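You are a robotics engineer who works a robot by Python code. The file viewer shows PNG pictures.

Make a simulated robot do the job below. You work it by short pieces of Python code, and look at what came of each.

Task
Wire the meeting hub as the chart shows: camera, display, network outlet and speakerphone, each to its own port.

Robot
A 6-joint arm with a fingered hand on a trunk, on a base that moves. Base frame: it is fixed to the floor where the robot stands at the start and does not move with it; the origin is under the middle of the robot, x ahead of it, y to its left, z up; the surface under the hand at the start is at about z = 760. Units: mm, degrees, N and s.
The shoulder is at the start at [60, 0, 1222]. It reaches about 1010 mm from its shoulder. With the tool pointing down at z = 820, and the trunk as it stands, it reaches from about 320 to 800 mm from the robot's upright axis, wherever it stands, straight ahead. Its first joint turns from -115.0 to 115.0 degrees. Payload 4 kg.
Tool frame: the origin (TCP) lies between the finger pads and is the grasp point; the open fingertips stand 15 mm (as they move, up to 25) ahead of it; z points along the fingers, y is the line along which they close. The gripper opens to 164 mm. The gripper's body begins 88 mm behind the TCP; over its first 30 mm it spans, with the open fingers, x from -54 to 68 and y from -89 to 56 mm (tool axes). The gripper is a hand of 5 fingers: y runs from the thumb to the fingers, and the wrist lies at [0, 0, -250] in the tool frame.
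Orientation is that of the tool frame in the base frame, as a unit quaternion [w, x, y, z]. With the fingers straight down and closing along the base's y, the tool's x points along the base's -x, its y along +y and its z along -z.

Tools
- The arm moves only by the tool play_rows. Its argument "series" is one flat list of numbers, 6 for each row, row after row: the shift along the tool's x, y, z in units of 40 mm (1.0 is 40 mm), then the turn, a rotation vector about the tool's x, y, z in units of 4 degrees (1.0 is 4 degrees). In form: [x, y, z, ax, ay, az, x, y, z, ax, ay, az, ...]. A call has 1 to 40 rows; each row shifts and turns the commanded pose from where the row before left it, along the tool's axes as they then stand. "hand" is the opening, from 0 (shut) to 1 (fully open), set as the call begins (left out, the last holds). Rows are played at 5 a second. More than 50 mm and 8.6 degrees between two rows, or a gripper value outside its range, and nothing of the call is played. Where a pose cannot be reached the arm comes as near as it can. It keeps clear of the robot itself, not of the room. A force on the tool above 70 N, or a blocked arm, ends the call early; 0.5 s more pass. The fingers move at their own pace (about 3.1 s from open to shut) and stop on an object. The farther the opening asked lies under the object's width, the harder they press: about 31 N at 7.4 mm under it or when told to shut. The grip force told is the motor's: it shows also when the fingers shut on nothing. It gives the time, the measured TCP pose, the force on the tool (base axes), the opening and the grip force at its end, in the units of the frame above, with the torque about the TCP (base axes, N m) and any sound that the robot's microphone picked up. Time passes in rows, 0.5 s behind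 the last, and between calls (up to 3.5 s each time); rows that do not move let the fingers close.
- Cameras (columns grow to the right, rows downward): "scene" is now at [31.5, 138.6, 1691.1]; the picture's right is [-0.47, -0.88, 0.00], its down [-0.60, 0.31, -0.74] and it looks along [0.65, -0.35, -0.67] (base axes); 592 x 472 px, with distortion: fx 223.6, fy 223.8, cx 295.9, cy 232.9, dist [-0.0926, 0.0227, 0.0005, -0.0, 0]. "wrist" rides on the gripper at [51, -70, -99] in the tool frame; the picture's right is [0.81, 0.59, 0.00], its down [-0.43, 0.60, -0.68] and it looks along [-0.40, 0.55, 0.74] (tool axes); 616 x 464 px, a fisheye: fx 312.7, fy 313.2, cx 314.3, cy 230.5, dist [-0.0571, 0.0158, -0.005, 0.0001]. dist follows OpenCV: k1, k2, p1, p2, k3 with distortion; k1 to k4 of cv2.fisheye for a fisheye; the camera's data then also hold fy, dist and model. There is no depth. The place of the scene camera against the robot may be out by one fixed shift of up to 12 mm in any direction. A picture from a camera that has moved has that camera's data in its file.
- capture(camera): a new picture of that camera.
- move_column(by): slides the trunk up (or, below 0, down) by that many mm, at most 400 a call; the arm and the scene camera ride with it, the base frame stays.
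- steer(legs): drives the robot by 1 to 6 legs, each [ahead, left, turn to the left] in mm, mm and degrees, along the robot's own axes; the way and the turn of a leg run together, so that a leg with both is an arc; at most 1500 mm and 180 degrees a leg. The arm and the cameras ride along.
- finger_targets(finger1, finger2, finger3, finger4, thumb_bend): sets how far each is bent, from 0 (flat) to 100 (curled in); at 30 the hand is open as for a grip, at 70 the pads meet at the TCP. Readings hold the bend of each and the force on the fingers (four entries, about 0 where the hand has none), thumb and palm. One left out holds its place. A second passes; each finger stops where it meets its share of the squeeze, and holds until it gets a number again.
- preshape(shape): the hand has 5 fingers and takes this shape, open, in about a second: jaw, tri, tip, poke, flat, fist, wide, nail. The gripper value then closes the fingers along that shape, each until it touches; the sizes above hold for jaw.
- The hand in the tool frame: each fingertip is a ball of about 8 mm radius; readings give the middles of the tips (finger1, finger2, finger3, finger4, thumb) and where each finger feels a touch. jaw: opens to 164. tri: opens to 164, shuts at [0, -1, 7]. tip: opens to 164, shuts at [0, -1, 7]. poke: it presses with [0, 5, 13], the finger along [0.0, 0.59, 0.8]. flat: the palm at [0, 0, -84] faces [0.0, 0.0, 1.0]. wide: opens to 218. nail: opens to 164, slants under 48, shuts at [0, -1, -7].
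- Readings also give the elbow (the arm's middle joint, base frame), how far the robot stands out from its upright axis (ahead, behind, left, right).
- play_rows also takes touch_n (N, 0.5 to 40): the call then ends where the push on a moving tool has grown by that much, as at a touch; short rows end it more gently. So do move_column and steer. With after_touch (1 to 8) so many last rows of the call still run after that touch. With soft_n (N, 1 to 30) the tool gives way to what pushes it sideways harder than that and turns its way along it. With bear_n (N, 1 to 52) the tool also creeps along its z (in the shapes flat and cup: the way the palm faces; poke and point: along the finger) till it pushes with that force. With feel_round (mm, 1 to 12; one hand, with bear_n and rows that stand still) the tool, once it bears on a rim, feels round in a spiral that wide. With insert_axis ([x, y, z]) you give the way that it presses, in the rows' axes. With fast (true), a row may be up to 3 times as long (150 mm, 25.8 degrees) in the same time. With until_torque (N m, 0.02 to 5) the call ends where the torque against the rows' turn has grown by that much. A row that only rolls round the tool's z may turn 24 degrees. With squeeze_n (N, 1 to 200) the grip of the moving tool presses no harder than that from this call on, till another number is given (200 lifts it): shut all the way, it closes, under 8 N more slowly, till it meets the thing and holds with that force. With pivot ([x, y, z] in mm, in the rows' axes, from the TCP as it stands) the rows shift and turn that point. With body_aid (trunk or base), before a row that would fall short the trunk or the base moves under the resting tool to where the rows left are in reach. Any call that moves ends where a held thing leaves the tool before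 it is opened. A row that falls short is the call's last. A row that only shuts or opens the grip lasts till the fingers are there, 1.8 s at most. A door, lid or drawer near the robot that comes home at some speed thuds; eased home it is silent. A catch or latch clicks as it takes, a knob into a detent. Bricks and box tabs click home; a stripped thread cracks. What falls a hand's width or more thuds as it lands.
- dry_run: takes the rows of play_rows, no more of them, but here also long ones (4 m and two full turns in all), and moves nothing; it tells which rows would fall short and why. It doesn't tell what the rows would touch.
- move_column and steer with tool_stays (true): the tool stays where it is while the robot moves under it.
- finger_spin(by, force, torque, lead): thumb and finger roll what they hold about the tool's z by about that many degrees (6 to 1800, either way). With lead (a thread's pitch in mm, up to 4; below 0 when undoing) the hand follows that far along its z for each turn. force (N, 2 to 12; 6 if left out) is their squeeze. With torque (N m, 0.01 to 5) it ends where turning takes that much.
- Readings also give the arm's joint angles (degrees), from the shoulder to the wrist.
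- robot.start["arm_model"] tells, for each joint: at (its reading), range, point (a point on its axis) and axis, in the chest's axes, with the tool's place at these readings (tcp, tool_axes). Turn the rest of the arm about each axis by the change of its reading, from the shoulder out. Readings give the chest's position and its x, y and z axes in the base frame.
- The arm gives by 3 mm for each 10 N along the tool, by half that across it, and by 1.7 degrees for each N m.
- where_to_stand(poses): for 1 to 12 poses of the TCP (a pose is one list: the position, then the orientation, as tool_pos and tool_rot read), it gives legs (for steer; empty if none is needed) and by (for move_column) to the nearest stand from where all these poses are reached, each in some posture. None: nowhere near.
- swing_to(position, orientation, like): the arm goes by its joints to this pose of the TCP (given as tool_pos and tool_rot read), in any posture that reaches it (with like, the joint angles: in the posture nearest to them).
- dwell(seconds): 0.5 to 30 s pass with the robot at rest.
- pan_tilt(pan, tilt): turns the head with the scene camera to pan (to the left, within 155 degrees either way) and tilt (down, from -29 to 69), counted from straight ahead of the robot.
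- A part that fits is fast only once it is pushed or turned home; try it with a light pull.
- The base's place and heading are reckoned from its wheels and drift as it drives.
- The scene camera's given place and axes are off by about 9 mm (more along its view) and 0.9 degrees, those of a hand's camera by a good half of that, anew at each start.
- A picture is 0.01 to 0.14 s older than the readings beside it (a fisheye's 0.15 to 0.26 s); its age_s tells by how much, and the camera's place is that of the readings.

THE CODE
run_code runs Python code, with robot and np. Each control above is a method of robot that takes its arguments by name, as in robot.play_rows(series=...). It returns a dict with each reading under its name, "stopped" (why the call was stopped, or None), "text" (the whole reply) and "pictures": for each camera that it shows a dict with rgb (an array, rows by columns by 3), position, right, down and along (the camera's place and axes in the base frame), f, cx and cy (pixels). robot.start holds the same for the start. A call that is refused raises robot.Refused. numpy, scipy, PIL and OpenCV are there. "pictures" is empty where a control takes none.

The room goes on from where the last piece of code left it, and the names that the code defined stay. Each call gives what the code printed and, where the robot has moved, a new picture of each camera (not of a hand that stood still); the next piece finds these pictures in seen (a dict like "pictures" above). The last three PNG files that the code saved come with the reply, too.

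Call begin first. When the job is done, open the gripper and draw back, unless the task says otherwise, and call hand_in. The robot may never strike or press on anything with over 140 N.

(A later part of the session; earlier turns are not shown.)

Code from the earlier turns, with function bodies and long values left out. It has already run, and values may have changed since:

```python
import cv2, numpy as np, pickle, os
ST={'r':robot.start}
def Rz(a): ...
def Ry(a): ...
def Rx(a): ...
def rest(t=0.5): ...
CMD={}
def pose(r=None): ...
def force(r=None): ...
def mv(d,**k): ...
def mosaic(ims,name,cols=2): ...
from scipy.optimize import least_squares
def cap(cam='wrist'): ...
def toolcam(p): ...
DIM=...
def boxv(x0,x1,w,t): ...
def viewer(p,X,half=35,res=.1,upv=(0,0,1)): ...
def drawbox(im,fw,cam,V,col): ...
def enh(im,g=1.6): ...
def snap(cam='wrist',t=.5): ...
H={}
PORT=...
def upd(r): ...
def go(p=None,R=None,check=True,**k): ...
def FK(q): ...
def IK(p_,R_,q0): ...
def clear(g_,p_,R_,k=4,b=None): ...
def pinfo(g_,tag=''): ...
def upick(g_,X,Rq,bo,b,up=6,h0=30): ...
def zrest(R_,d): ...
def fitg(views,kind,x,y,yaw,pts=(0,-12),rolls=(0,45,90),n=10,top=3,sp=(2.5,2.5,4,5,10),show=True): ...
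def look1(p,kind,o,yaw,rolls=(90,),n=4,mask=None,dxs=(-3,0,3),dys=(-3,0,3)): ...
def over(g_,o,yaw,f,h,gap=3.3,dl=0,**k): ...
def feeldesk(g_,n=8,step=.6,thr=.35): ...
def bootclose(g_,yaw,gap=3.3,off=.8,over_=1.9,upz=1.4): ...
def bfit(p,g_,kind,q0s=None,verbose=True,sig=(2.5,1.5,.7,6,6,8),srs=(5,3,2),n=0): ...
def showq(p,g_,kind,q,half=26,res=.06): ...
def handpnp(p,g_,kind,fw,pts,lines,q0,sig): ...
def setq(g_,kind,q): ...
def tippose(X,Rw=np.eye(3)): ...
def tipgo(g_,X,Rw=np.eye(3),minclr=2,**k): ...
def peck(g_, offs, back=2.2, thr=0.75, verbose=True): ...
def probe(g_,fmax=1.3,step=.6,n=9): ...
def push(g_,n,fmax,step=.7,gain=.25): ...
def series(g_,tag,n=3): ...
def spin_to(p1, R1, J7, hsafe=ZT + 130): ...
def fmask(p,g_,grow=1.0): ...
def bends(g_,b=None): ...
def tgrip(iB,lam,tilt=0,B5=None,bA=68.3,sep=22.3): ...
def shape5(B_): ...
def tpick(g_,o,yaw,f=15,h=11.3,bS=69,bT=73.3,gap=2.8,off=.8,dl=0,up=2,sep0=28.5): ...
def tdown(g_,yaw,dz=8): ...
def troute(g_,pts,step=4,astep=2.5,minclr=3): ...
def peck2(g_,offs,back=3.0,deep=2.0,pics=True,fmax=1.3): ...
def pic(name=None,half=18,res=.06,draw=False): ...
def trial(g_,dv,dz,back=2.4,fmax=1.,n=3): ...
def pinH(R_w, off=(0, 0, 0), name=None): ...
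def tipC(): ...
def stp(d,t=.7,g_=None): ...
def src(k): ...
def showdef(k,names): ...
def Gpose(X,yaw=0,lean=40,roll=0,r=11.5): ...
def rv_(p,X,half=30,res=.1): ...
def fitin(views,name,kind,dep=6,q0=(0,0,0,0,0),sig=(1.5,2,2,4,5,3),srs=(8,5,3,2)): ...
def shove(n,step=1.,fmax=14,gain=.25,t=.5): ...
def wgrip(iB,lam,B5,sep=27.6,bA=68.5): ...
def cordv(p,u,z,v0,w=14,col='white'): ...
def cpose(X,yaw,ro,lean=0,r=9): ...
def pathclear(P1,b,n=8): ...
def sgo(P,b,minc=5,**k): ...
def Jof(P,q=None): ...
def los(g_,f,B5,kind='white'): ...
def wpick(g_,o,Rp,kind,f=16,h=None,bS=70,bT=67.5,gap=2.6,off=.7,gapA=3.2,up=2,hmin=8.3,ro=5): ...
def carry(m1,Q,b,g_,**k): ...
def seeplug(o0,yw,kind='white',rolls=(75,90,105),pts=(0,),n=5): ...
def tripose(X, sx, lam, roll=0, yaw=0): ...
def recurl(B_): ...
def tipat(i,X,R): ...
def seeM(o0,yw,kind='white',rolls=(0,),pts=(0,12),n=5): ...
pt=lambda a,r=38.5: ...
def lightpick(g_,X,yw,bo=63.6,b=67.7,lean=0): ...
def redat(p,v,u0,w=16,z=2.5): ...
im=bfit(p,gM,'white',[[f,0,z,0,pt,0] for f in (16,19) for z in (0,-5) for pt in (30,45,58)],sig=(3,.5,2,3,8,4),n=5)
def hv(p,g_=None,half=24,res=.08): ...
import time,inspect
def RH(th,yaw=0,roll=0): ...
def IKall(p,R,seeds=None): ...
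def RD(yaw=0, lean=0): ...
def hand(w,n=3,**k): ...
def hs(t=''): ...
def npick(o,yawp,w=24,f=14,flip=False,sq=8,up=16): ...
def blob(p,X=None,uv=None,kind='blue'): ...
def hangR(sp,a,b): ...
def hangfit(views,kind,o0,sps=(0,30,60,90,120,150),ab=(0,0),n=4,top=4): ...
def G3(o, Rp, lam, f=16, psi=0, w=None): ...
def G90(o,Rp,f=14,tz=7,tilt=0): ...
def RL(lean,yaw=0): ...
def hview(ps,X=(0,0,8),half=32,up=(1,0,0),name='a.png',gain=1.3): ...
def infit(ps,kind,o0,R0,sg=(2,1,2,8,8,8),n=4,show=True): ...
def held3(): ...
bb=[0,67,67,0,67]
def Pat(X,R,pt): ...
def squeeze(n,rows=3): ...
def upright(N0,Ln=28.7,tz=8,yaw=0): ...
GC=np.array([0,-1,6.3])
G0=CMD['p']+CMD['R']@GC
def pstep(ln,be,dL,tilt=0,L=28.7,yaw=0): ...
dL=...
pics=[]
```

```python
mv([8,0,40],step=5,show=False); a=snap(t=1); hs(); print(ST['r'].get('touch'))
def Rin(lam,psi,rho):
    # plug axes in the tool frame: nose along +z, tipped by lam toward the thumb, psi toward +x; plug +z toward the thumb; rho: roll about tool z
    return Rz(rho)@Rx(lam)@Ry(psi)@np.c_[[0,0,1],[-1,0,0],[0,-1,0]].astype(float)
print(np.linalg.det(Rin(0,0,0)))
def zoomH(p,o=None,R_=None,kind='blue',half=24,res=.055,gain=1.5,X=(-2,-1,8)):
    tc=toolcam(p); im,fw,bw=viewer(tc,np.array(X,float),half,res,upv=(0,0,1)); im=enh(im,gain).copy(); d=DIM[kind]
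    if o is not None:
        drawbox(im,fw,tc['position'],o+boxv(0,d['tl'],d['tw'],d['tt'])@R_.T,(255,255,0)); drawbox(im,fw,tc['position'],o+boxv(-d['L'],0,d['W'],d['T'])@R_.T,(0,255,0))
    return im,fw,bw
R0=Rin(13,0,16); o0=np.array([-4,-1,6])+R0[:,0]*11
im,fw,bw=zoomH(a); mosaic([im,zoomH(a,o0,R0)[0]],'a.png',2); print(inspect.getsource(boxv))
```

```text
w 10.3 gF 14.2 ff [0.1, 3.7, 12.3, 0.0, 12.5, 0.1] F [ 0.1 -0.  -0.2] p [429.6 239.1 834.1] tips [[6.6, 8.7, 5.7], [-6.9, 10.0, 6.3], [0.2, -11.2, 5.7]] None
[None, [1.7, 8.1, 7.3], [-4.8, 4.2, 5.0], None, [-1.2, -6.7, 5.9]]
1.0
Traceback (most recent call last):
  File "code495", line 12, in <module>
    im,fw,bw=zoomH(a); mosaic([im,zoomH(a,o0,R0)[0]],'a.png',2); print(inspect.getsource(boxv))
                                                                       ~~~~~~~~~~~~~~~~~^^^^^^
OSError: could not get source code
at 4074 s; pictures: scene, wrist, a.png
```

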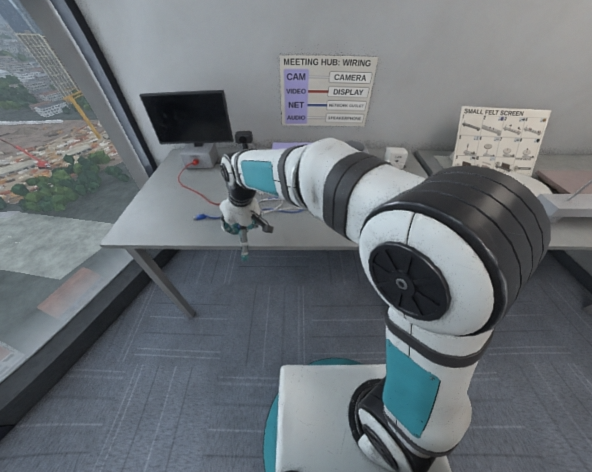

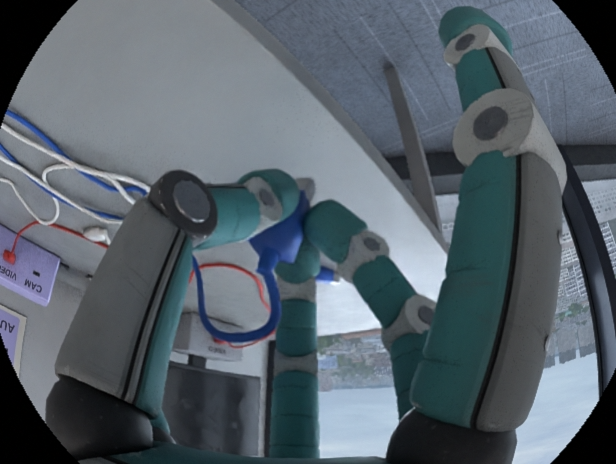

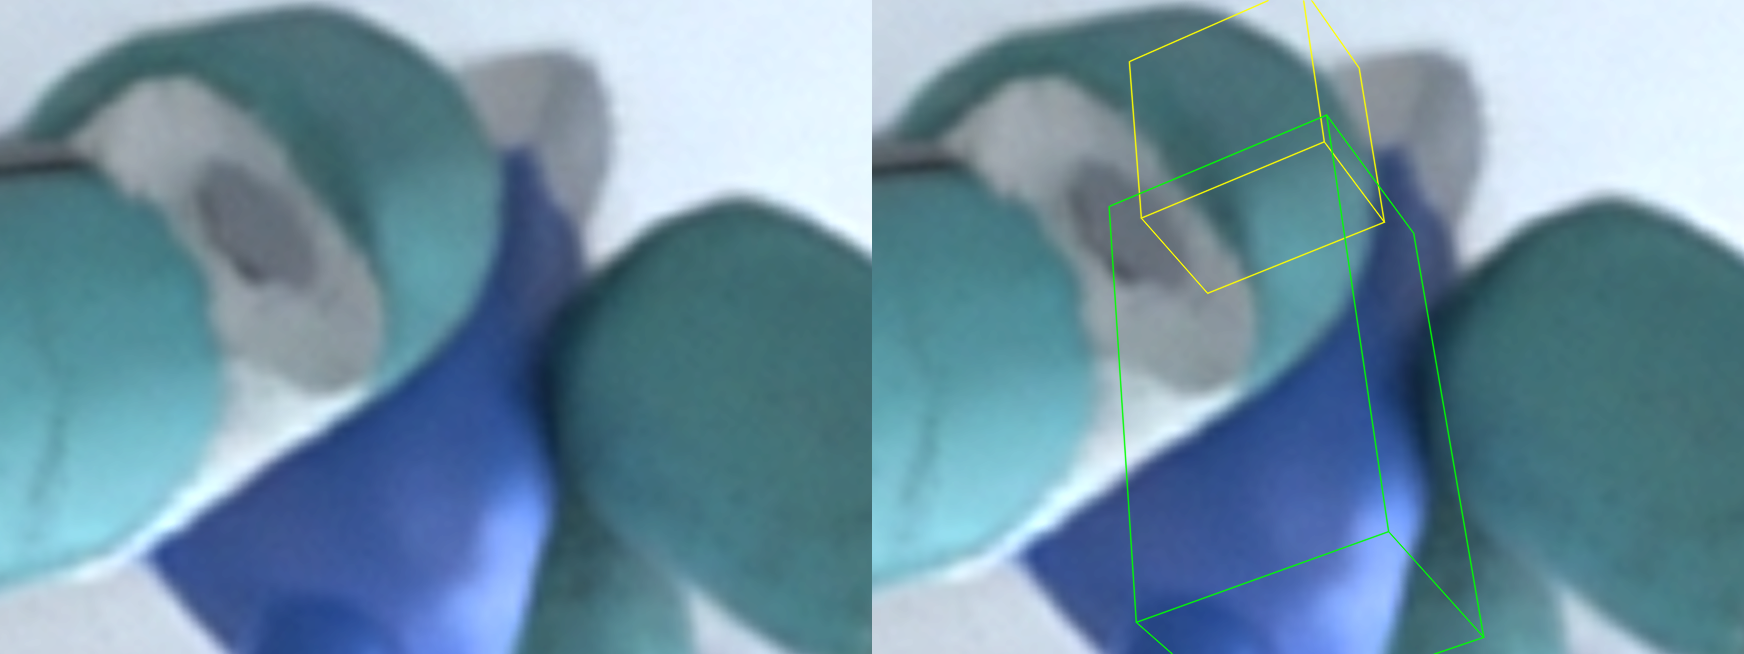

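```python
from scipy.spatial import ConvexHull
def sdist(P2,pts):
    h=ConvexHull(P2); return (pts@h.equations[:,:2].T+h.equations[:,2]).max(1)
def ptfit(p,kind,body=(),tip=(),corners=(),q0=(0,0,12,13,0,0),ang=(12,25,10),half=24,res=.055,X=(-2,-1,8),tz=None,show=True,gain=1.5):
    # q: x offset of the axis at the pinch, y offset, front face ahead of the pinch, lam, psi, rho
    d=DIM[kind]; im,fw,bw=zoomH(p,half=half,res=res,X=X); t=np.array(ST['r']['fingertips']); mid=((t[1]+t[2])/2+t[4])/2
    def m(q):
        R_=Rin(*q[3:]); return mid+[q[0],q[1],0]+R_[:,0]*q[2],R_
    def rs(q):
        o,R_=m(q); r=[]
        if len(body): r+=list(sdist(fw(o+boxv(-d['L'],0,d['W'],d['T'])@R_.T),np.array(body,float))*res/.3)
        if len(tip): r+=list(sdist(fw(o+boxv(0,d['tl'],d['tw']-.8,d['tt']-.8)@R_.T),np.array(tip,float))*res/.5)
        for c,uv in corners: r+=list((fw((o+R_@(np.array(c,float)*[d['L'],d['W']/2,d['T']/2]))[None])[0]-uv)*res/.5)
        r.append(((t[4]-o)@R_[:,2]-d['T']/2-5.2)/1.)
        r+=list((q-q0)/np.array([4,1.5,5,*ang])); return np.array(r)
    s=least_squares(rs,np.array(q0,float)); sd=np.sqrt(np.diag(np.linalg.inv(s.jac.T@s.jac))); o,R_=m(s.x); H.update(kind=kind,o=o,R=R_,q=s.x)
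    print('q',s.x.round(1),'sd',sd.round(1),'res',s.fun.round(1),'tip',(o+R_[:,0]*d['tl']).round(1))
    if show: mosaic([zoomH(p,kind=kind,half=32,res=.075,gain=gain)[0],zoomH(p,o,R_,kind,half=32,res=.075,gain=gain)[0]],'a.png',2)
ptfit(a,'blue',body=[(200,520),(280,462),(355,408),(190,605),(225,648),(545,530),(522,640),(555,200),(575,232)],tip=[(480,64),(560,52),(611,120),(598,195)],corners=[((0,-1,1),(530,148)),((-1,1,1),(148,555))],q0=(-3,0,12,13,30,10))
```

```text
q [ -4.1   2.8  11.1 -12.7  13.   -9.1] sd [1.  0.5 1.2 0.8 1.9 1.2] res [  4.8  -3.2 -10.7  -0.6   1.9  -1.2   2.2   0.2  -2.1   6.6   1.6  -1.8  -3.7  -4.1   0.4   4.    5.6   0.8  -0.3   1.8  -0.2  -2.1  -0.7  -1.9] tip [ 2.   6.  28.5]
at 4074 s; pictures: a.png
```

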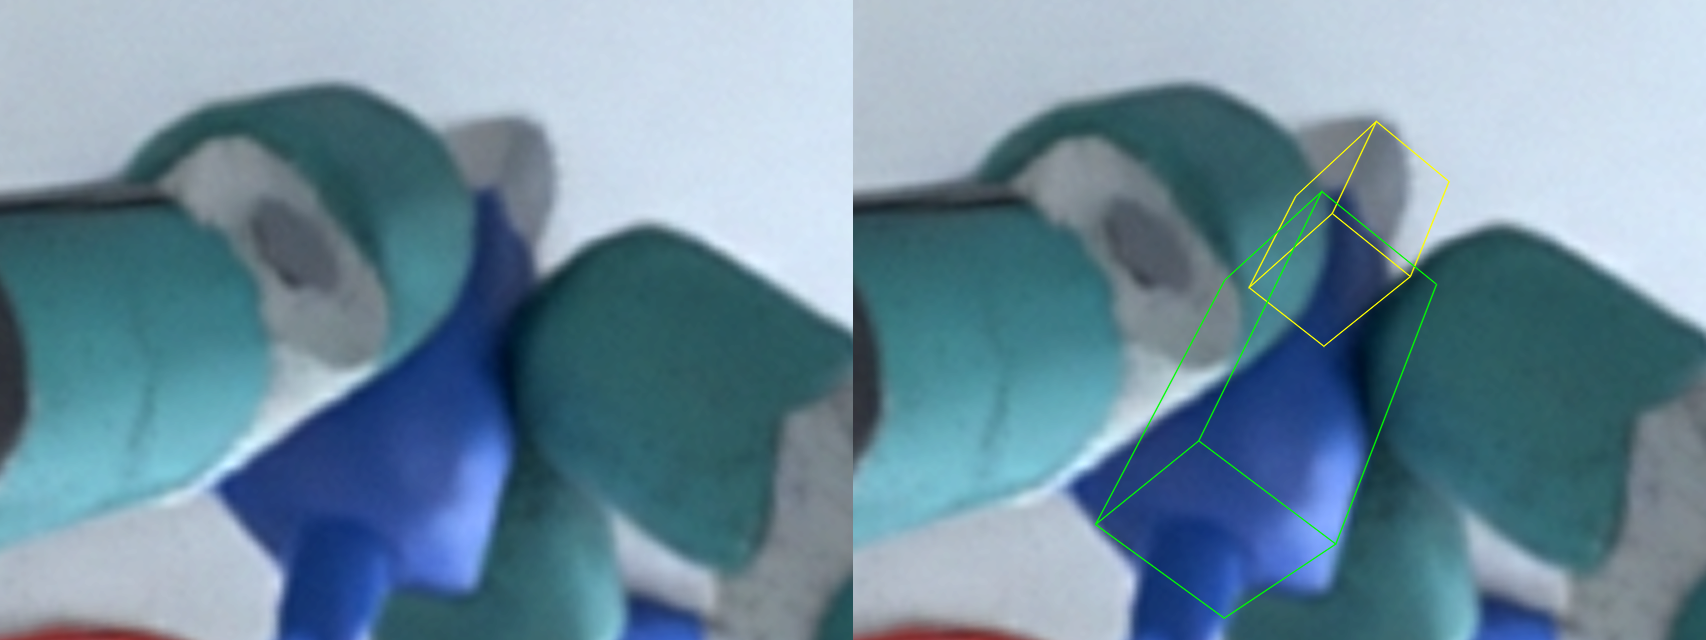

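```python
ptfit(a,'blue',body=[(225,502),(275,562),(410,595),(482,560),(497,500),(510,450),(505,215),(520,240)],tip=[(450,128),(510,118),(553,170),(543,235)],corners=[((0,-1,1),(497,190)),((-1,-1,-1),(476,592)),((-1,0,0),(335,555))],q0=(-3,0,12,8,15,12),half=32,res=.075)
```

```text
q [-3.7  0.4  9.8  1.1 16.6 17.9] sd [0.7 0.5 0.8 1.4 0.9 2.1] res [-0.4 -0.9 -0.   0.3 -0.2 -0.5 -0.2  0.1 -0.1 -0.4 -0.3  0.2 -0.4  0.6 -0.7 -0.1  1.7 -1.4  0.3 -0.2  0.3 -0.4 -0.6  0.1  0.6] tip [ 2.5  1.  27.4]
at 4074 s; pictures: a.png
```

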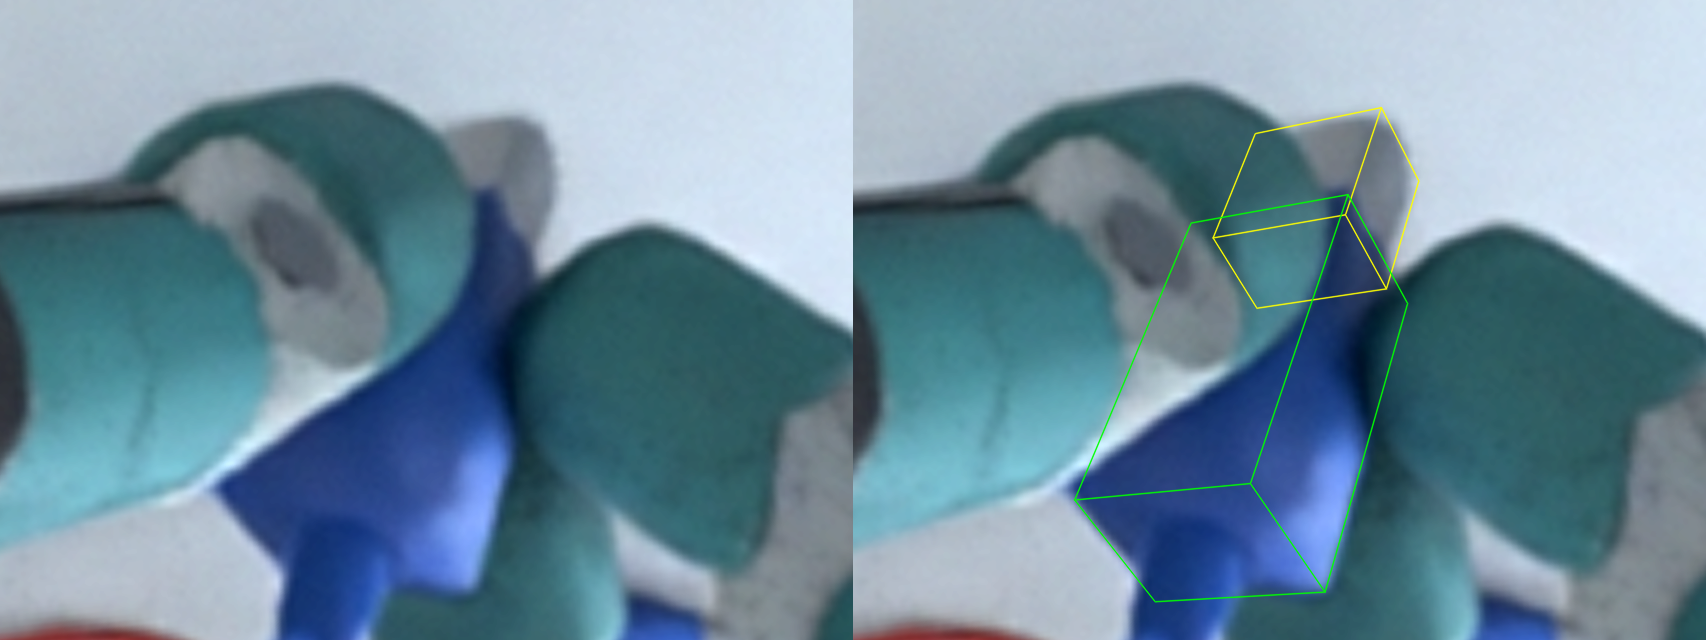

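```python
t=np.array(ST['r']['fingertips']); MID=((t[1]+t[2])/2+t[4])/2; print(ST['r']['bend'],t); bb=[0,68,67,0,68.5]
def atport(name,q,kind,depth=None):
    R_=Rin(*q[3:]); o=MID+[q[0],q[1],0]+R_[:,0]*q[2]; R=R_.T; d=DIM[kind]['tl'] if depth is None else depth
    return PORT[name]+[d-DIM[kind]['tl'],0,0]-R@o,R
for lam in (1,10,15,20):
    for psi in (17,8,0,-8):
        P=atport('NET',[-3.7,.4,11,lam,psi,18],'blue'); print(lam,psi,clear(None,*P,k=2,b=bb),[(m,q.tolist()) for m,q in IKall(*P)][:2])
```

```text
[27.0, 69.0, 68.0, 27.0, 68.0] [[ 88.5 -28.9   4.6]
 [  6.6   8.7   5.7]
 [ -6.9  10.    6.3]
 [-88.8 -28.7   4.9]
 [  0.2 -11.2   5.7]]
1 17 [(-15.0, 'desk', 'f3.0'), (-2.2, 'hub', 'f2.tip')] [(3, [-6.0, 57.0, 0.0, 71.0, 161.0, 38.0, -3.0]), (-5, [-6.0, 57.0, 0.0, 71.0, -19.0, -38.0, 177.0])]
1 8 [(-15.0, 'desk', 'f3.0'), (-0.1, 'hub', 'f2.tip')] [(11, [-9.0, 56.0, 0.0, 72.0, 2.0, -37.0, 161.0]), (-14, [-9.0, 56.0, 0.0, 72.0, -178.0, 37.0, -19.0])]
1 0 [(-15.0, 'desk', 'f3.0'), (1.5, 'hub', 'f5.tip')] [(26, [-12.0, 57.0, 0.0, 71.0, 20.0, -38.0, 146.0]), (4, [-12.0, 57.0, 0.0, 71.0, -160.0, 38.0, -34.0])]
1 -8 [(-15.0, 'desk', 'f3.0'), (1.5, 'hub', 'f5.tip')] [(39, [-15.0, 58.0, 0.0, 68.0, 37.0, -41.0, 133.0]), (21, [-15.0, 58.0, 0.0, 68.0, -143.0, 41.0, -47.0])]
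10 17 [(-2.6, 'desk', 'f3.1'), (-1.2, 'hub', 'f2.tip')] [(11, [-6.0, 54.0, 0.0, 70.0, 153.0, 26.0, 4.0]), (-4, [-6.0, 54.0, 0.0, 70.0, -27.0, -26.0, -176.0])]
10 8 [(-2.6, 'desk', 'f3.1'), (-0.3, 'hub', 'f5.tip')] [(12, [-9.0, 53.0, 0.0, 71.0, 2.0, -24.0, 160.0]), (-14, [-9.0, 53.0, 0.0, 71.0, -178.0, 24.0, -20.0])]
10 0 [(-2.6, 'desk', 'f3.1'), (-0.3, 'hub', 'f5.tip')] [(33, [-12.0, 54.0, 0.0, 70.0, 28.0, -26.0, 139.0]), (12, [-12.0, 54.0, 0.0, 70.0, -152.0, 26.0, -41.0])]
10 -8 [(-2.6, 'desk', 'f3.1'), (-0.3, 'hub', 'f5.tip')] [(50, [-15.0, 55.0, 0.0, 67.0, 49.0, -31.0, 122.0]), (33, [-15.0, 55.0, 0.0, 67.0, -131.0, 31.0, -58.0])]
15 17 [(-1.1, 'hub', 'f5.tip'), (2.1, 'desk', 'f3.1')] [(20, [-6.0, 53.0, 0.0, 68.0, 144.0, 19.0, 13.0]), (5, [-6.0, 53.0, 0.0, 68.0, -36.0, -19.0, -167.0])]
15 8 [(-1.3, 'hub', 'f5.tip'), (2.1, 'desk', 'f3.1')] [(13, [-9.0, 52.0, 0.0, 70.0, 3.0, -17.0, 159.0]), (-13, [-9.0, 52.0, 0.0, 70.0, -177.0, 17.0, -21.0])]
15 0 [(-1.3, 'hub', 'f5.tip'), (2.1, 'desk', 'f3.1')] [(42, [-12.0, 52.0, 0.0, 69.0, 37.0, -19.0, 130.0]), (21, [-12.0, 52.0, 0.0, 69.0, -143.0, 19.0, -50.0])]
15 -8 [(-1.2, 'hub', 'f5.tip'), (2.1, 'desk', 'f3.1')] [(55, [-15.0, 54.0, 0.0, 66.0, 60.0, -26.0, 111.0]), (44, [-15.0, 54.0, 0.0, 66.0, -120.0, 26.0, -69.0])]
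20 17 [(-2.0, 'hub', 'f5.tip'), (7.1, 'desk', 'f3.1')] [(38, [-6.0, 52.0, 0.0, 66.0, 126.0, 13.0, 31.0]), (23, [-6.0, 52.0, 0.0, 66.0, -54.0, -13.0, -149.0])]
20 8 [(-2.2, 'hub', 'f5.tip'), (7.1, 'desk', 'f3.1')] [(15, [-9.0, 51.0, 0.0, 67.0, 5.0, -9.0, 157.0]), (-11, [-9.0, 51.0, 0.0, 67.0, -175.0, 9.0, -23.0])]
20 0 [(-2.2, 'hub', 'f5.tip'), (7.1, 'desk', 'f3.1')] [(60, [-12.0, 52.0, 0.0, 66.0, 55.0, -14.0, 112.0]), (39, [-12.0, 52.0, 0.0, 66.0, -125.0, 14.0, -68.0])]
20 -8 [(-2.1, 'hub', 'f5.tip'), (7.1, 'desk', 'f3.1')] [(59, [-15.0, 54.0, 0.0, 63.0, 76.0, -22.0, 95.0]), (59, [-15.0, 54.0, 0.0, 63.0, -104.0, 22.0, -85.0])]
at 4074 s; pictures: none, as the robot has not moved
```

```python
bb=[27,69,68,27,68]
def nosept(): return H['o']+H['R'][:,0]*DIM[H['kind']]['tl']
Rw=RD(-19,0); NP=nosept()
sgo(Pat([400,240,790],Rw,NP),bb,step=8,astep=5); sgo(Pat([400,240,756],Rw,NP),bb,step=4,minc=2)
mv([16,0,0],step=.7,touch_n=.8,show=False); rest(.6); hs('touch'); print((pose()[0]+pose()[1]@NP).round(1))
squeeze(3); rest(.5); pics=[cap()]
for i in range(3):
    mv([3,0,0],step=1,show=False); rest(.6); hs(); pics.append(cap())
mv([-8,0,0],step=1,show=False); rest(.6); hs('back'); pics.append(cap())
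mosaic([zoomH(p,half=30,res=.12)[0] for p in pics],'a.png',3)
```

```text
clr (41.6, 'desk', 'f2.tip')
clr (8.6, 'desk', 'f2.tip')
t 4085.4 pos [411.  236.5 780.9] dcmd [0. 0. 0.] [0. 0. 0.] F [ 0.1 -0.1  0.1] w 9.3 J [-38  24   0  91   0  65  57] STOP: stopped in row 21: the force on the tool changed by as much as was asked; the commanded pose now lies on the row's line, as far along as the tool got []
touch w 9.3 gF 13.6 ff [0.0, 5.2, 8.6, 0.0, 11.1, 0.1] F [ 0.2  0.2 -0.2] p [411.  236.5 781. ] tips [[6.0, 6.6, 5.2], [-8.0, 11.7, 7.3], [0.2, -10.3, 6.3]] None
[412.7 238.6 753.6]
 w 7.2 gF 2.8 ff [0.0, 0.6, 2.3, 0.0, 4.3, 0.0] F [-2.4 -0.1  0.4] p [414.6 238.3 781.8] tips [[7.3, 8.6, 5.9], [-7.5, 12.1, 7.7], [0.2, -12.4, 7.2]] None
 w 7.2 gF 3.3 ff [0.0, 0.6, 2.3, 0.0, 5.0, 0.0] F [-3.3  0.5  0.3] p [416.9 236.8 782.3] tips [[7.3, 8.6, 5.9], [-7.5, 12.1, 7.7], [0.2, -12.4, 7.2]] None
 w 7.2 gF 3.1 ff [0.0, 0.5, 2.3, 0.0, 6.6, 0.1] F [-4.3  1.1  1.6] p [418.4 236.3 783.1] tips [[7.3, 8.6, 5.9], [-7.5, 12.1, 7.7], [0.2, -12.4, 7.2]] None
back w 7.0 gF 3.0 ff [0.1, 0.8, 2.9, 0.0, 2.7, 0.1] F [ 0.2  0.3 -0. ] p [414.1 238.  781.7] tips [[7.3, 8.6, 5.9], [-7.5, 12.1, 7.7], [0.2, -12.4, 7.2]] None
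at 4094 s; pictures: scene, wrist, a.png
```

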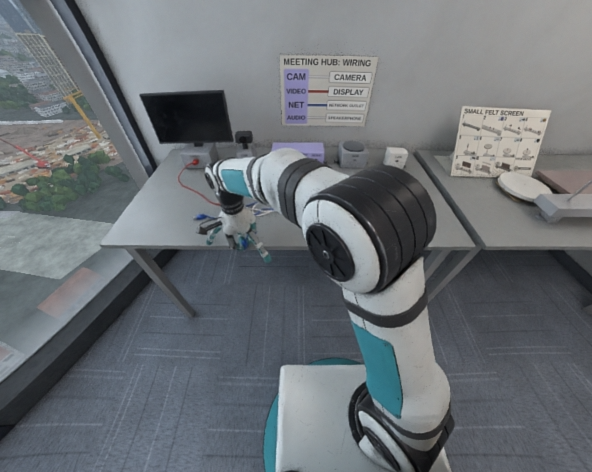

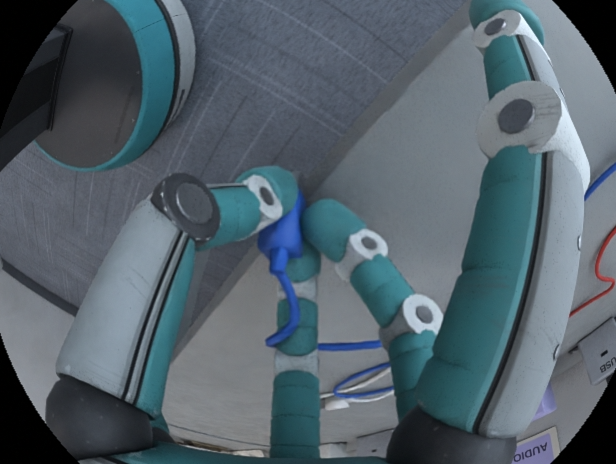

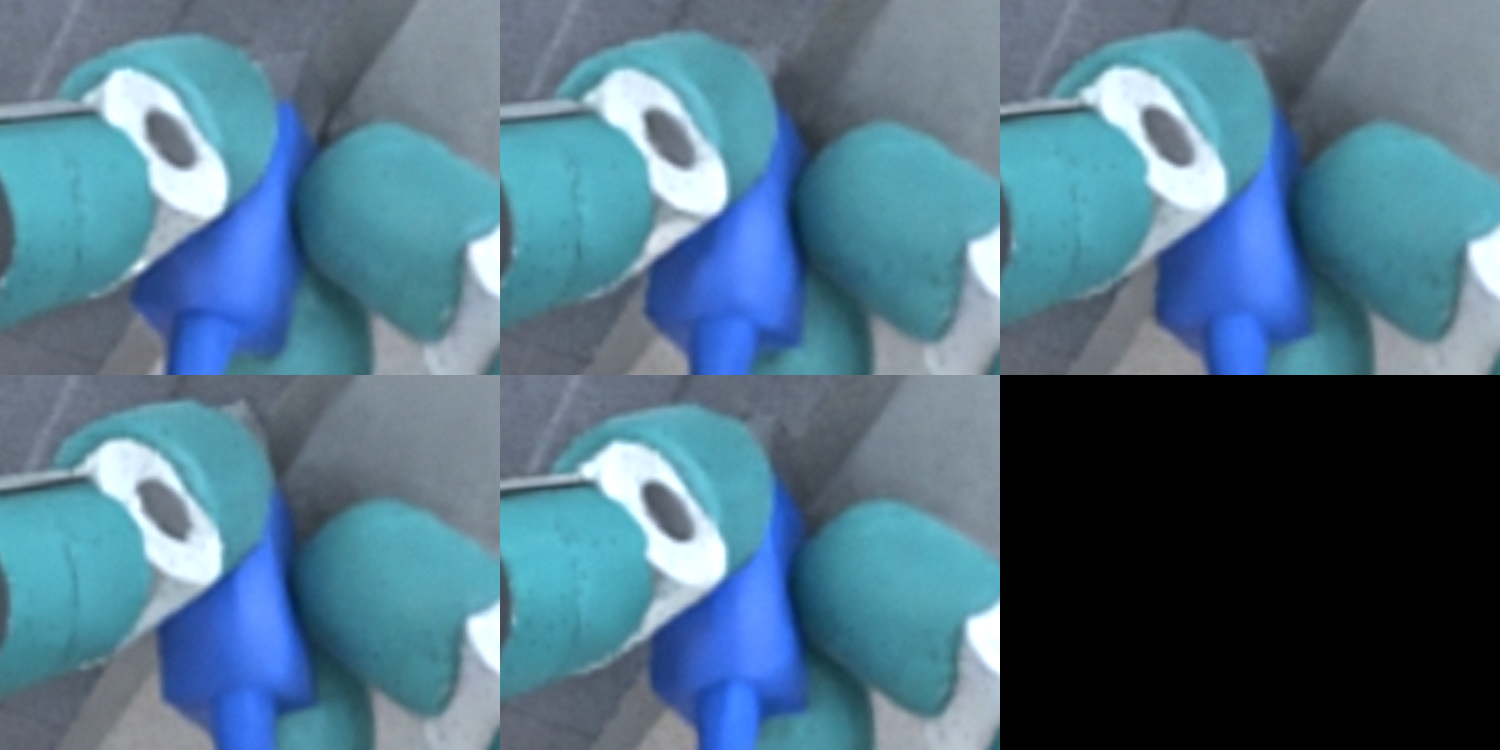

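```python
ptfit(pics[-1],'blue',body=[(151,275),(170,325),(301,280),(275,339),(291,122)],tip=[(262,40)],corners=[((0,-1,1),(280,100)),((-1,-1,-1),(306,335)),((-1,1,1),(152,305)),((-1,0,0),(233,322))],q0=(-3.5,0,10,12,8,16),half=30,res=.12,gain=1.2)
```

```text
q [-4.5 -0.  11.1  9.7  5.3 24.2] sd [0.6 0.6 0.8 1.5 1.2 2.3] res [ 1.  -0.5 -1.1 -1.1  0.4 -0.1 -0.7 -1.8 -0.6  0.6 -0.3 -1.1 -1.  -0.6  1.  -0.2 -0.   0.2 -0.2 -0.1  0.8] tip [-0.7 -3.8 30.4]
at 4094 s; pictures: a.png
```

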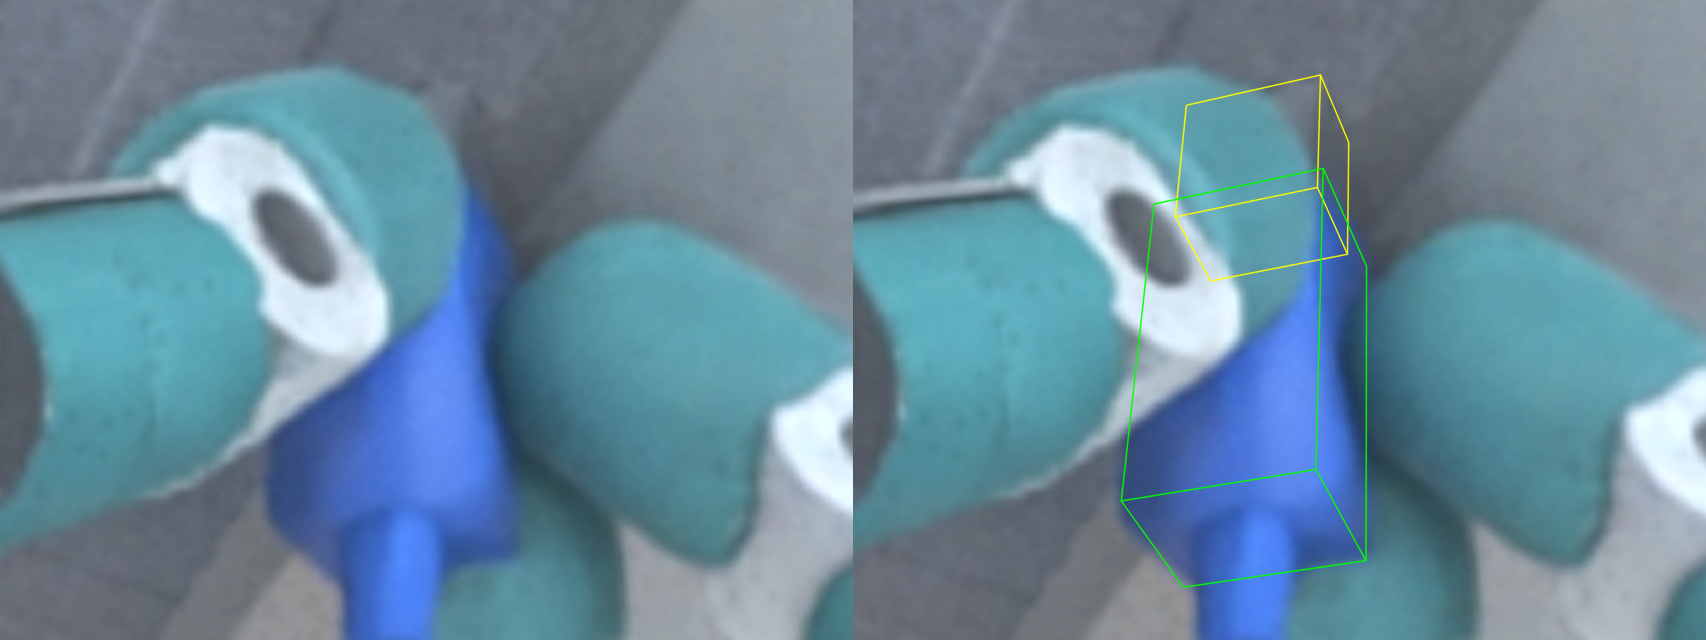

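```python
NP=nosept(); mv([-8,0,0],step=2,show=False); go(*Pat([404,238,754],RD(8,0),NP),step=3,astep=4,show=False)
mv([14,0,0],step=.7,touch_n=1.2,show=False); rest(.6); hs('touch'); pics=[cap()]
for i in range(4):
    mv([3,0,0],step=1,show=False); rest(.6); hs(); pics.append(cap())
    if -force()[0]>5.5: break
mv([-14,0,0],step=1.5,show=False); rest(.6); hs('back'); squeeze(20,6); rest(1); hs('sq'); print(ST['r'].get('touch')); mv([-5,0,25],step=4,show=False); a=snap(t=.8); pics.append(a)
mosaic([zoomH(p,half=30,res=.16)[0] for p in pics],'b.png',3); mosaic([zoomH(a,half=32,res=.075,gain=1.2)[0]],'a.png',1)
```

```text
t 4101.0 pos [419.2 240.5 784.7] dcmd [0. 0. 0.] [0. 0. 0.] F [-0.4 -0.7  0.1] w 7.0 J [-38  25   0  89   0  66  30] STOP: stopped in row 16: the force on the tool changed by as much as was asked; the commanded pose now lies on the row's line, as far along as the tool got []
touch w 7.0 gF 2.3 ff [0.1, 0.8, 2.8, 0.0, 3.7, 0.0] F [-0.6  0.1  0.4] p [419.2 240.5 784.7] tips [[7.3, 8.6, 5.9], [-7.5, 12.1, 7.7], [0.2, -12.4, 7.2]] None
 w 7.0 gF 2.8 ff [0.0, 0.9, 2.7, 0.1, 5.2, 0.1] F [-2.7  0.   0.5] p [420.2 239.3 786.4] tips [[7.3, 8.6, 5.9], [-7.5, 12.1, 7.7], [0.2, -12.4, 7.2]] None
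 w 7.1 gF 2.8 ff [0.1, 0.7, 3.1, 0.1, 6.8, 0.0] F [-3.7 -0.1  2.1] p [421.3 240.8 786.7] tips [[7.3, 8.6, 5.9], [-6.7, 12.4, 8.0], [0.0, -12.9, 7.2]] None
 w 7.1 gF 2.9 ff [0.1, 0.7, 3.0, 0.1, 8.2, 0.0] F [-4.9  0.4  1. ] p [426.  241.  787.6] tips [[7.3, 8.6, 5.9], [-6.6, 13.3, 7.9], [-0.3, -14.5, 8.1]] None
 w 7.4 gF 2.4 ff [0.0, 0.3, 3.7, 0.1, 11.5, 0.1] F [-5.8  0.   3.7] p [427.3 240.2 788.4] tips [[7.3, 8.6, 5.9], [-7.6, 13.6, 7.7], [-0.3, -14.5, 8.1]] None
back w 7.0 gF 2.3 ff [0.1, 0.0, 2.2, 0.0, 1.9, 0.0] F [ 0.2  0.3 -0. ] p [415.7 239.5 784.3] tips [[6.1, 7.6, 6.2], [-7.0, 12.4, 7.5], [0.8, -11.0, 6.9]] None
sq w 7.5 gF 13.9 ff [0.1, 4.6, 9.3, 0.0, 11.2, 0.0] F [-0.1  0.1 -0.2] p [415.7 239.5 784.3] tips [[4.6, 5.8, 4.2], [-6.2, 10.4, 7.1], [0.4, -8.8, 5.6]] None
[None, [-1.3, 4.0, 5.6], [-5.9, 6.5, 6.4], None, [-0.9, -5.1, 6.6]]
at 4116 s; pictures: scene, wrist, b.png, a.png
```

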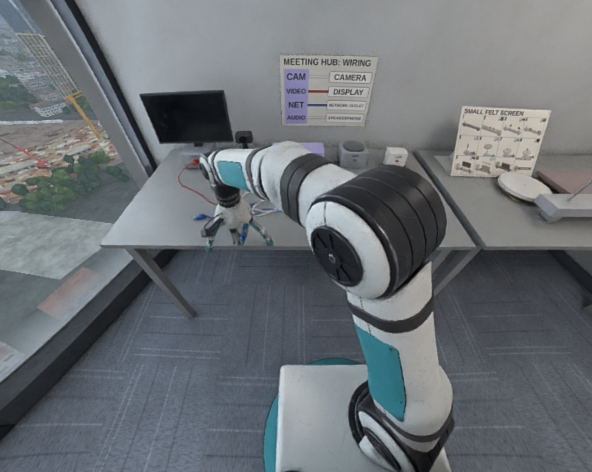

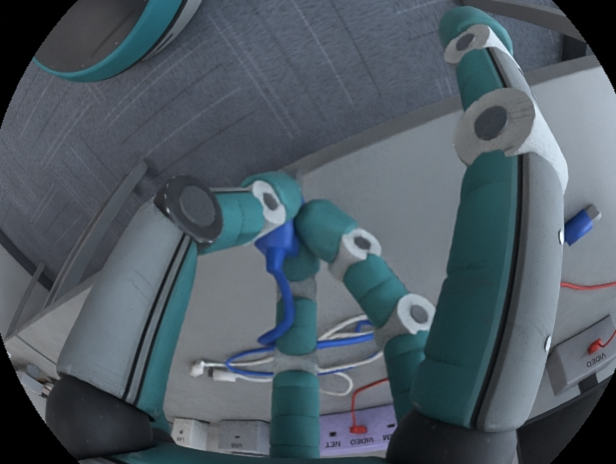

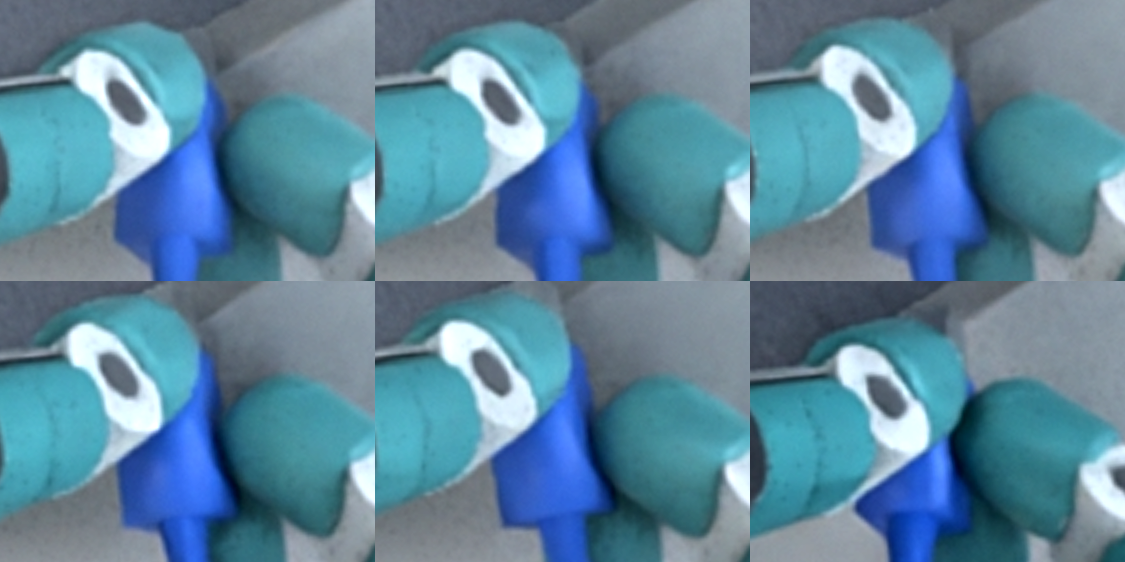

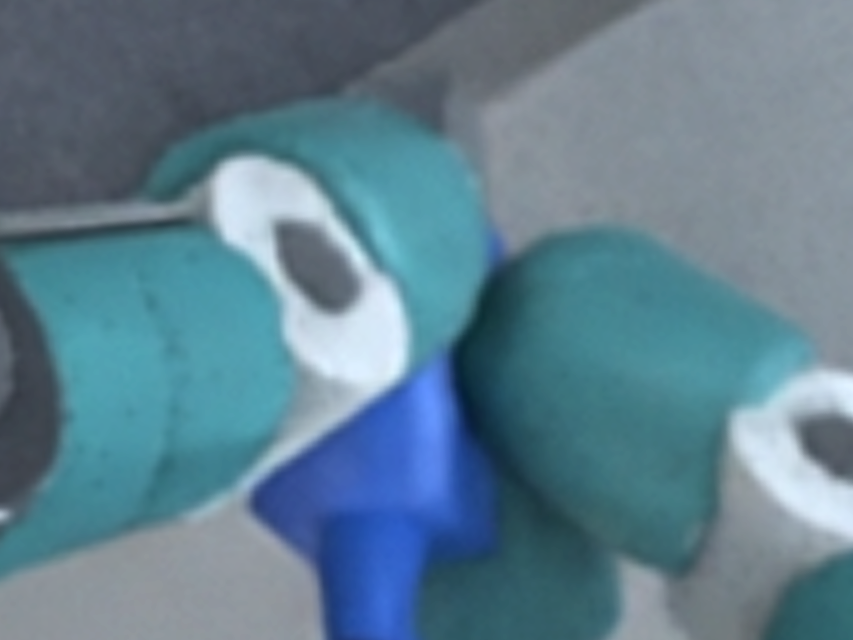

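```python
ptfit(a,'blue',body=[(275,528),(310,555),(450,558),(495,520),(496,232)],tip=[(400,85),(447,68),(486,110),(490,170)],corners=[((-1,-1,-1),(494,553)),((-1,1,1),(252,500)),((-1,0,0),(372,533))],q0=(-5,0,12,14,3,22),half=32,res=.075,gain=1.2)
t=np.array(ST['r']['fingertips']); MID=((t[1]+t[2])/2+t[4])/2; bb=list(ST['r']['bend']); print(bb)
P=atport('NET',H['q'],'blue'); print(clear(None,*P,k=3,b=bb),[(m,q.tolist()) for m,q in IKall(*P)][:2])
```

```text
q [-7.   0.9 15.5 12.1 10.  18.7] sd [0.7 0.6 0.8 1.4 1.1 3. ] res [ 0.3 -1.1 -0.1 -0.2 -0.5 -0.4  0.3  0.2  0.2 -0.  -0.1 -0.2  0.3  0.3 -0.8 -0.1 -0.5  0.6  0.7 -0.2  0.3 -0.3] tip [-0.8 -3.5 32.9]
[27.0, 71.0, 68.0, 27.0, 68.0]
[(2.6, 'hub', 'f5.tip'), (3.3, 'desk', 'f3.1'), (95.6, 'spk', 'f1.2')] [(6, [-8.0, 52.0, 0.0, 72.0, -5.0, -22.0, 166.0]), (-11, [-8.0, 52.0, 0.0, 72.0, 175.0, 22.0, -14.0])]
at 4116 s; pictures: a.png
```

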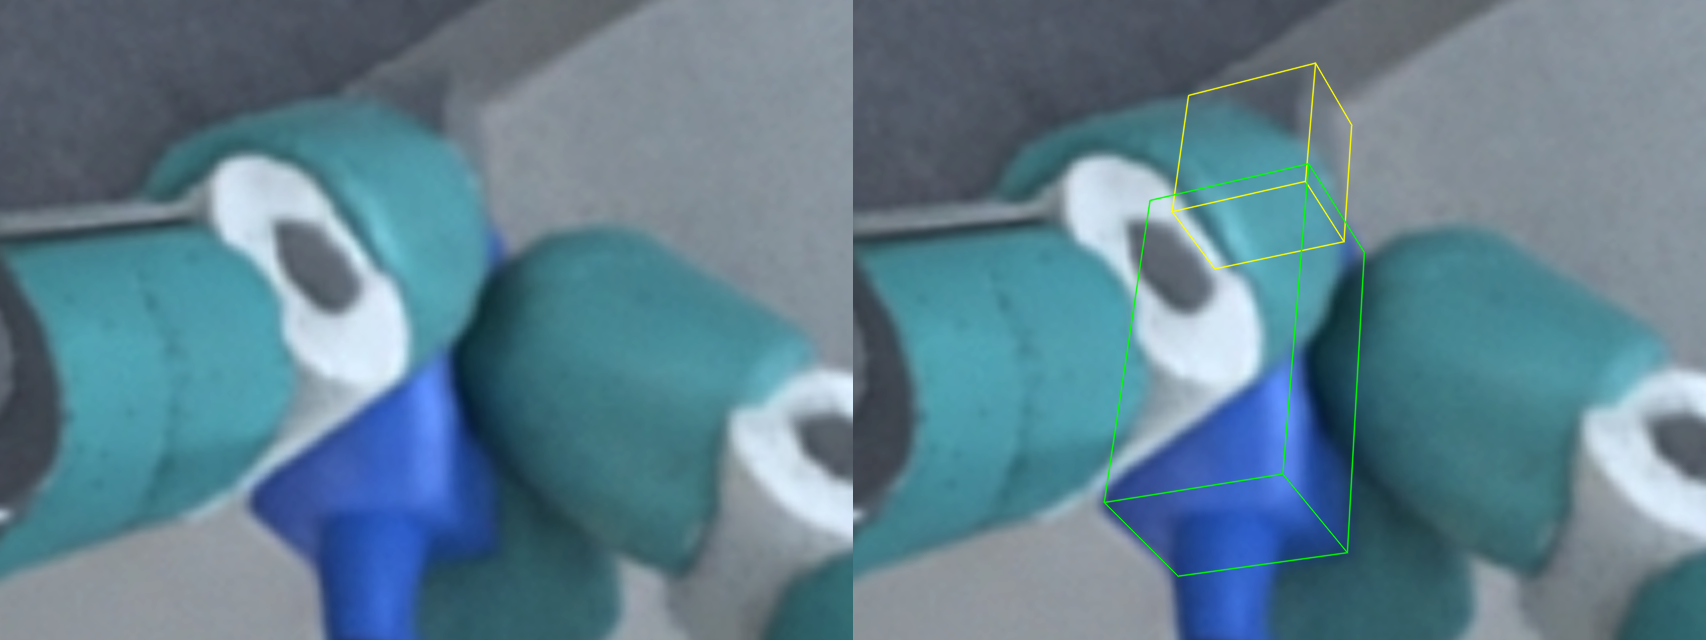

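```python
squeeze(9,3)
P=atport('lan',H['q'],'blue',depth=-90); P=(P[0]+[0,0,25],P[1]); S=IKall(*P); print([(m,q.tolist()) for m,q in S]); print([(m,q.tolist()) for m,q in IKall(*atport('lan',H['q'],'blue'))])
def jway(q1,p1,via=(),n=14,q0=None):
    # orientations from a joint blend, places along a polyline
    q0=np.array(ST['r']['joint angles']) if q0 is None else q0; pts=np.array([CMD['p'],*via,p1],float); s=np.r_[0,np.cumsum(np.linalg.norm(np.diff(pts,axis=0),axis=1))]; s/=s[-1]; W=[]; q=q0
    for f in np.linspace(0,1,n+1)[1:]:
        R=FK(q0+(q1-q0)*f)[1]; p=np.array([np.interp(f,s,pts[:,i]) for i in range(3)]); q=IK(p,R,q); W.append((p,R)); print(p.round(),'z',R[:,2].round(2),'y',R[:,1].round(2),q.round(),clear(None,p,R,k=1,b=bb)[0])
    return W
W=jway([q for m,q in S if q[5]>0][0],P[0],via=[(450,200,900),(600,-150,900)])
```

```text
[(37, [32.0, 49.0, 0.0, 74.0, 107.0, 44.0, 37.0]), (29, [32.0, 49.0, 0.0, 74.0, -73.0, -44.0, -143.0])]
[(36, [28.0, 70.0, 0.0, 38.0, -87.0, -38.0, -122.0]), (36, [28.0, 70.0, 0.0, 38.0, 93.0, 38.0, 58.0])]
[432. 218. 858.] z [-0.05  0.11 -0.99] y [ 1.   -0.01 -0.05] [-33.  21.   0.  85.   7.  73.  31.] (76.6, 'desk', 'f4.tip')
[454. 191. 900.] z [-0.07  0.23 -0.97] y [ 0.98 -0.15 -0.11] [-26.  19.   0.  82.  14.  77.  33.] (109.8, 'desk', 'f4.tip')
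[476. 138. 900.] z [-0.06  0.35 -0.94] y [ 0.94 -0.29 -0.17] [-18.  18.   0.  85.  21.  75.  31.] (103.3, 'desk', 'f4.tip')
[499.  85. 900.] z [-0.03  0.46 -0.89] y [ 0.88 -0.42 -0.24] [-9. 17.  0. 88. 28. 74. 29.] (98.3, 'desk', 'f4.tip')
[522.  32. 900.] z [ 0.04  0.55 -0.83] y [ 0.79 -0.52 -0.31] [-1. 18.  0. 89. 35. 74. 28.] (94.8, 'desk', 'f4.tip')
[545. -21. 900.] z [ 0.12  0.63 -0.77] y [ 0.69 -0.61 -0.39] [ 7. 19.  0. 90. 42. 73. 28.] (92.7, 'desk', 'f4.tip')
[568. -74. 900.] z [ 0.23  0.68 -0.7 ] y [ 0.57 -0.68 -0.47] [14. 21.  0. 89. 49. 73. 29.] (92.2, 'desk', 'f4.tip')
[ 590. -128.  900.] z [ 0.35  0.7  -0.62] y [ 0.44 -0.71 -0.55] [19. 23.  0. 89. 55. 71. 31.] (93.3, 'desk', 'f4.tip')
[ 617. -178.  893.] z [ 0.48  0.69 -0.55] y [ 0.32 -0.72 -0.62] [24. 27.  0. 87. 62. 69. 32.] (89.1, 'desk', 'f4.tip')
[ 645. -227.  881.] z [ 0.6   0.64 -0.47] y [ 0.19 -0.69 -0.7 ] [27. 31.  0. 86. 70. 65. 34.] (81.3, 'desk', 'f4.tip')
[ 674. -276.  869.] z [ 0.72  0.56 -0.4 ] y [ 0.08 -0.64 -0.76] [30. 35.  0. 84. 78. 61. 35.] (72.7, 'desk', 'f3.1')
[ 703. -325.  857.] z [ 0.82  0.46 -0.33] y [-0.02 -0.56 -0.83] [32. 39.  0. 81. 86. 56. 37.] (57.2, 'desk', 'f3.1')
[ 731. -374.  845.] z [ 0.9   0.33 -0.27] y [-0.1  -0.46 -0.88] [32. 44.  0. 78. 95. 50. 38.] (42.6, 'desk', 'f3.1')
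[ 760. -423.  833.] z [ 0.96  0.18 -0.22] y [-0.15 -0.35 -0.93] [ 33.  49.   0.  73. 105.  44.  39.] (29.0, 'desk', 'f3.1')
at 4117 s; pictures: scene, wrist
```

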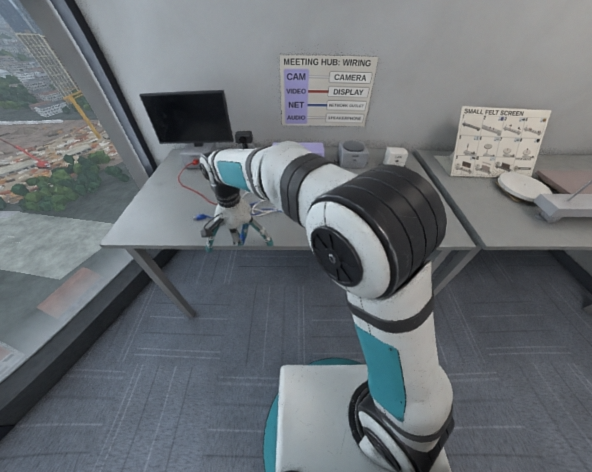

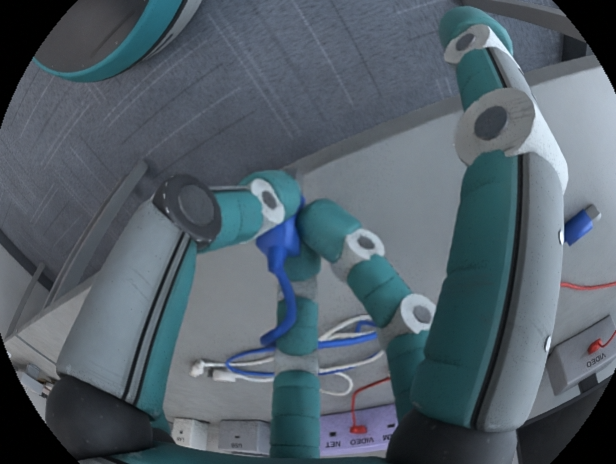

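```python
def runW(W,step=10,astep=3.5,fmax=3.5):
    for p,R in W:
        go(p,R,step=step,astep=astep,show=False); F=force()
        if not held3() or np.linalg.norm(F)>fmax: hs('STOP'); return False
    rest(.5); hs(); return True
runW(W[:7])
```

```text
w 7.4 gF 6.1 ff [0.0, 1.2, 4.3, 0.1, 4.7, 0.0] F [ 0.1  0.4 -0.2] p [568.2 -73.4 902.1] tips [[4.7, 7.6, 5.1], [-7.0, 10.9, 7.4], [-0.1, -10.5, 5.9]] None
at 4129 s; pictures: scene, wrist
```

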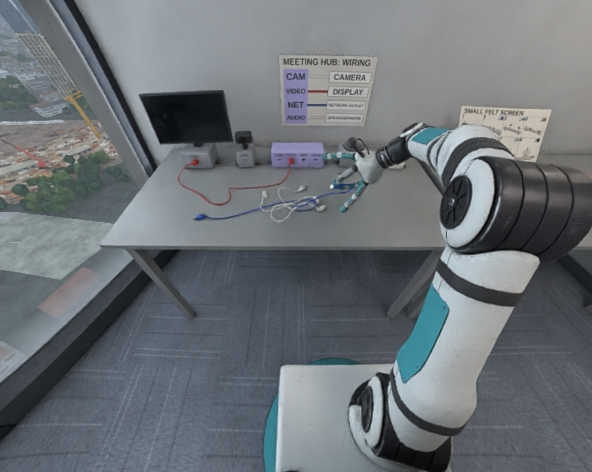

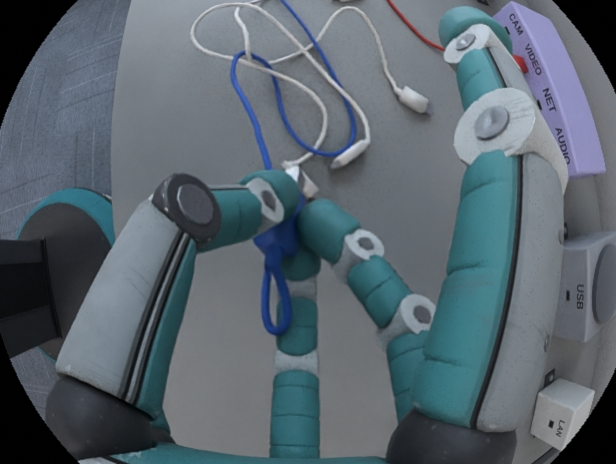

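```python
runW(W[7:11]); S1=cap('scene'); a=cap(); runW(W[11:]); A=snap(t=.6)
mosaic([S1['rgb'],a['rgb']],'a.png',2)
```

```text
w 7.4 gF 6.4 ff [0.1, 1.3, 4.5, 0.0, 4.7, 0.1] F [ 0.4 -0.   0. ] p [ 674.1 -274.4  868.7] tips [[5.1, 6.3, 4.8], [-7.0, 10.9, 7.4], [-0.1, -10.5, 5.9]] None
 w 6.9 gF 6.7 ff [0.0, 1.5, 4.6, 0.0, 4.7, 0.0] F [-0.4 -0.  -0.2] p [ 761.6 -421.2  832.1] tips [[4.6, 4.9, 3.7], [-7.0, 10.9, 7.4], [-0.1, -10.5, 5.9]] None
at 4144 s; pictures: scene, wrist, a.png
```

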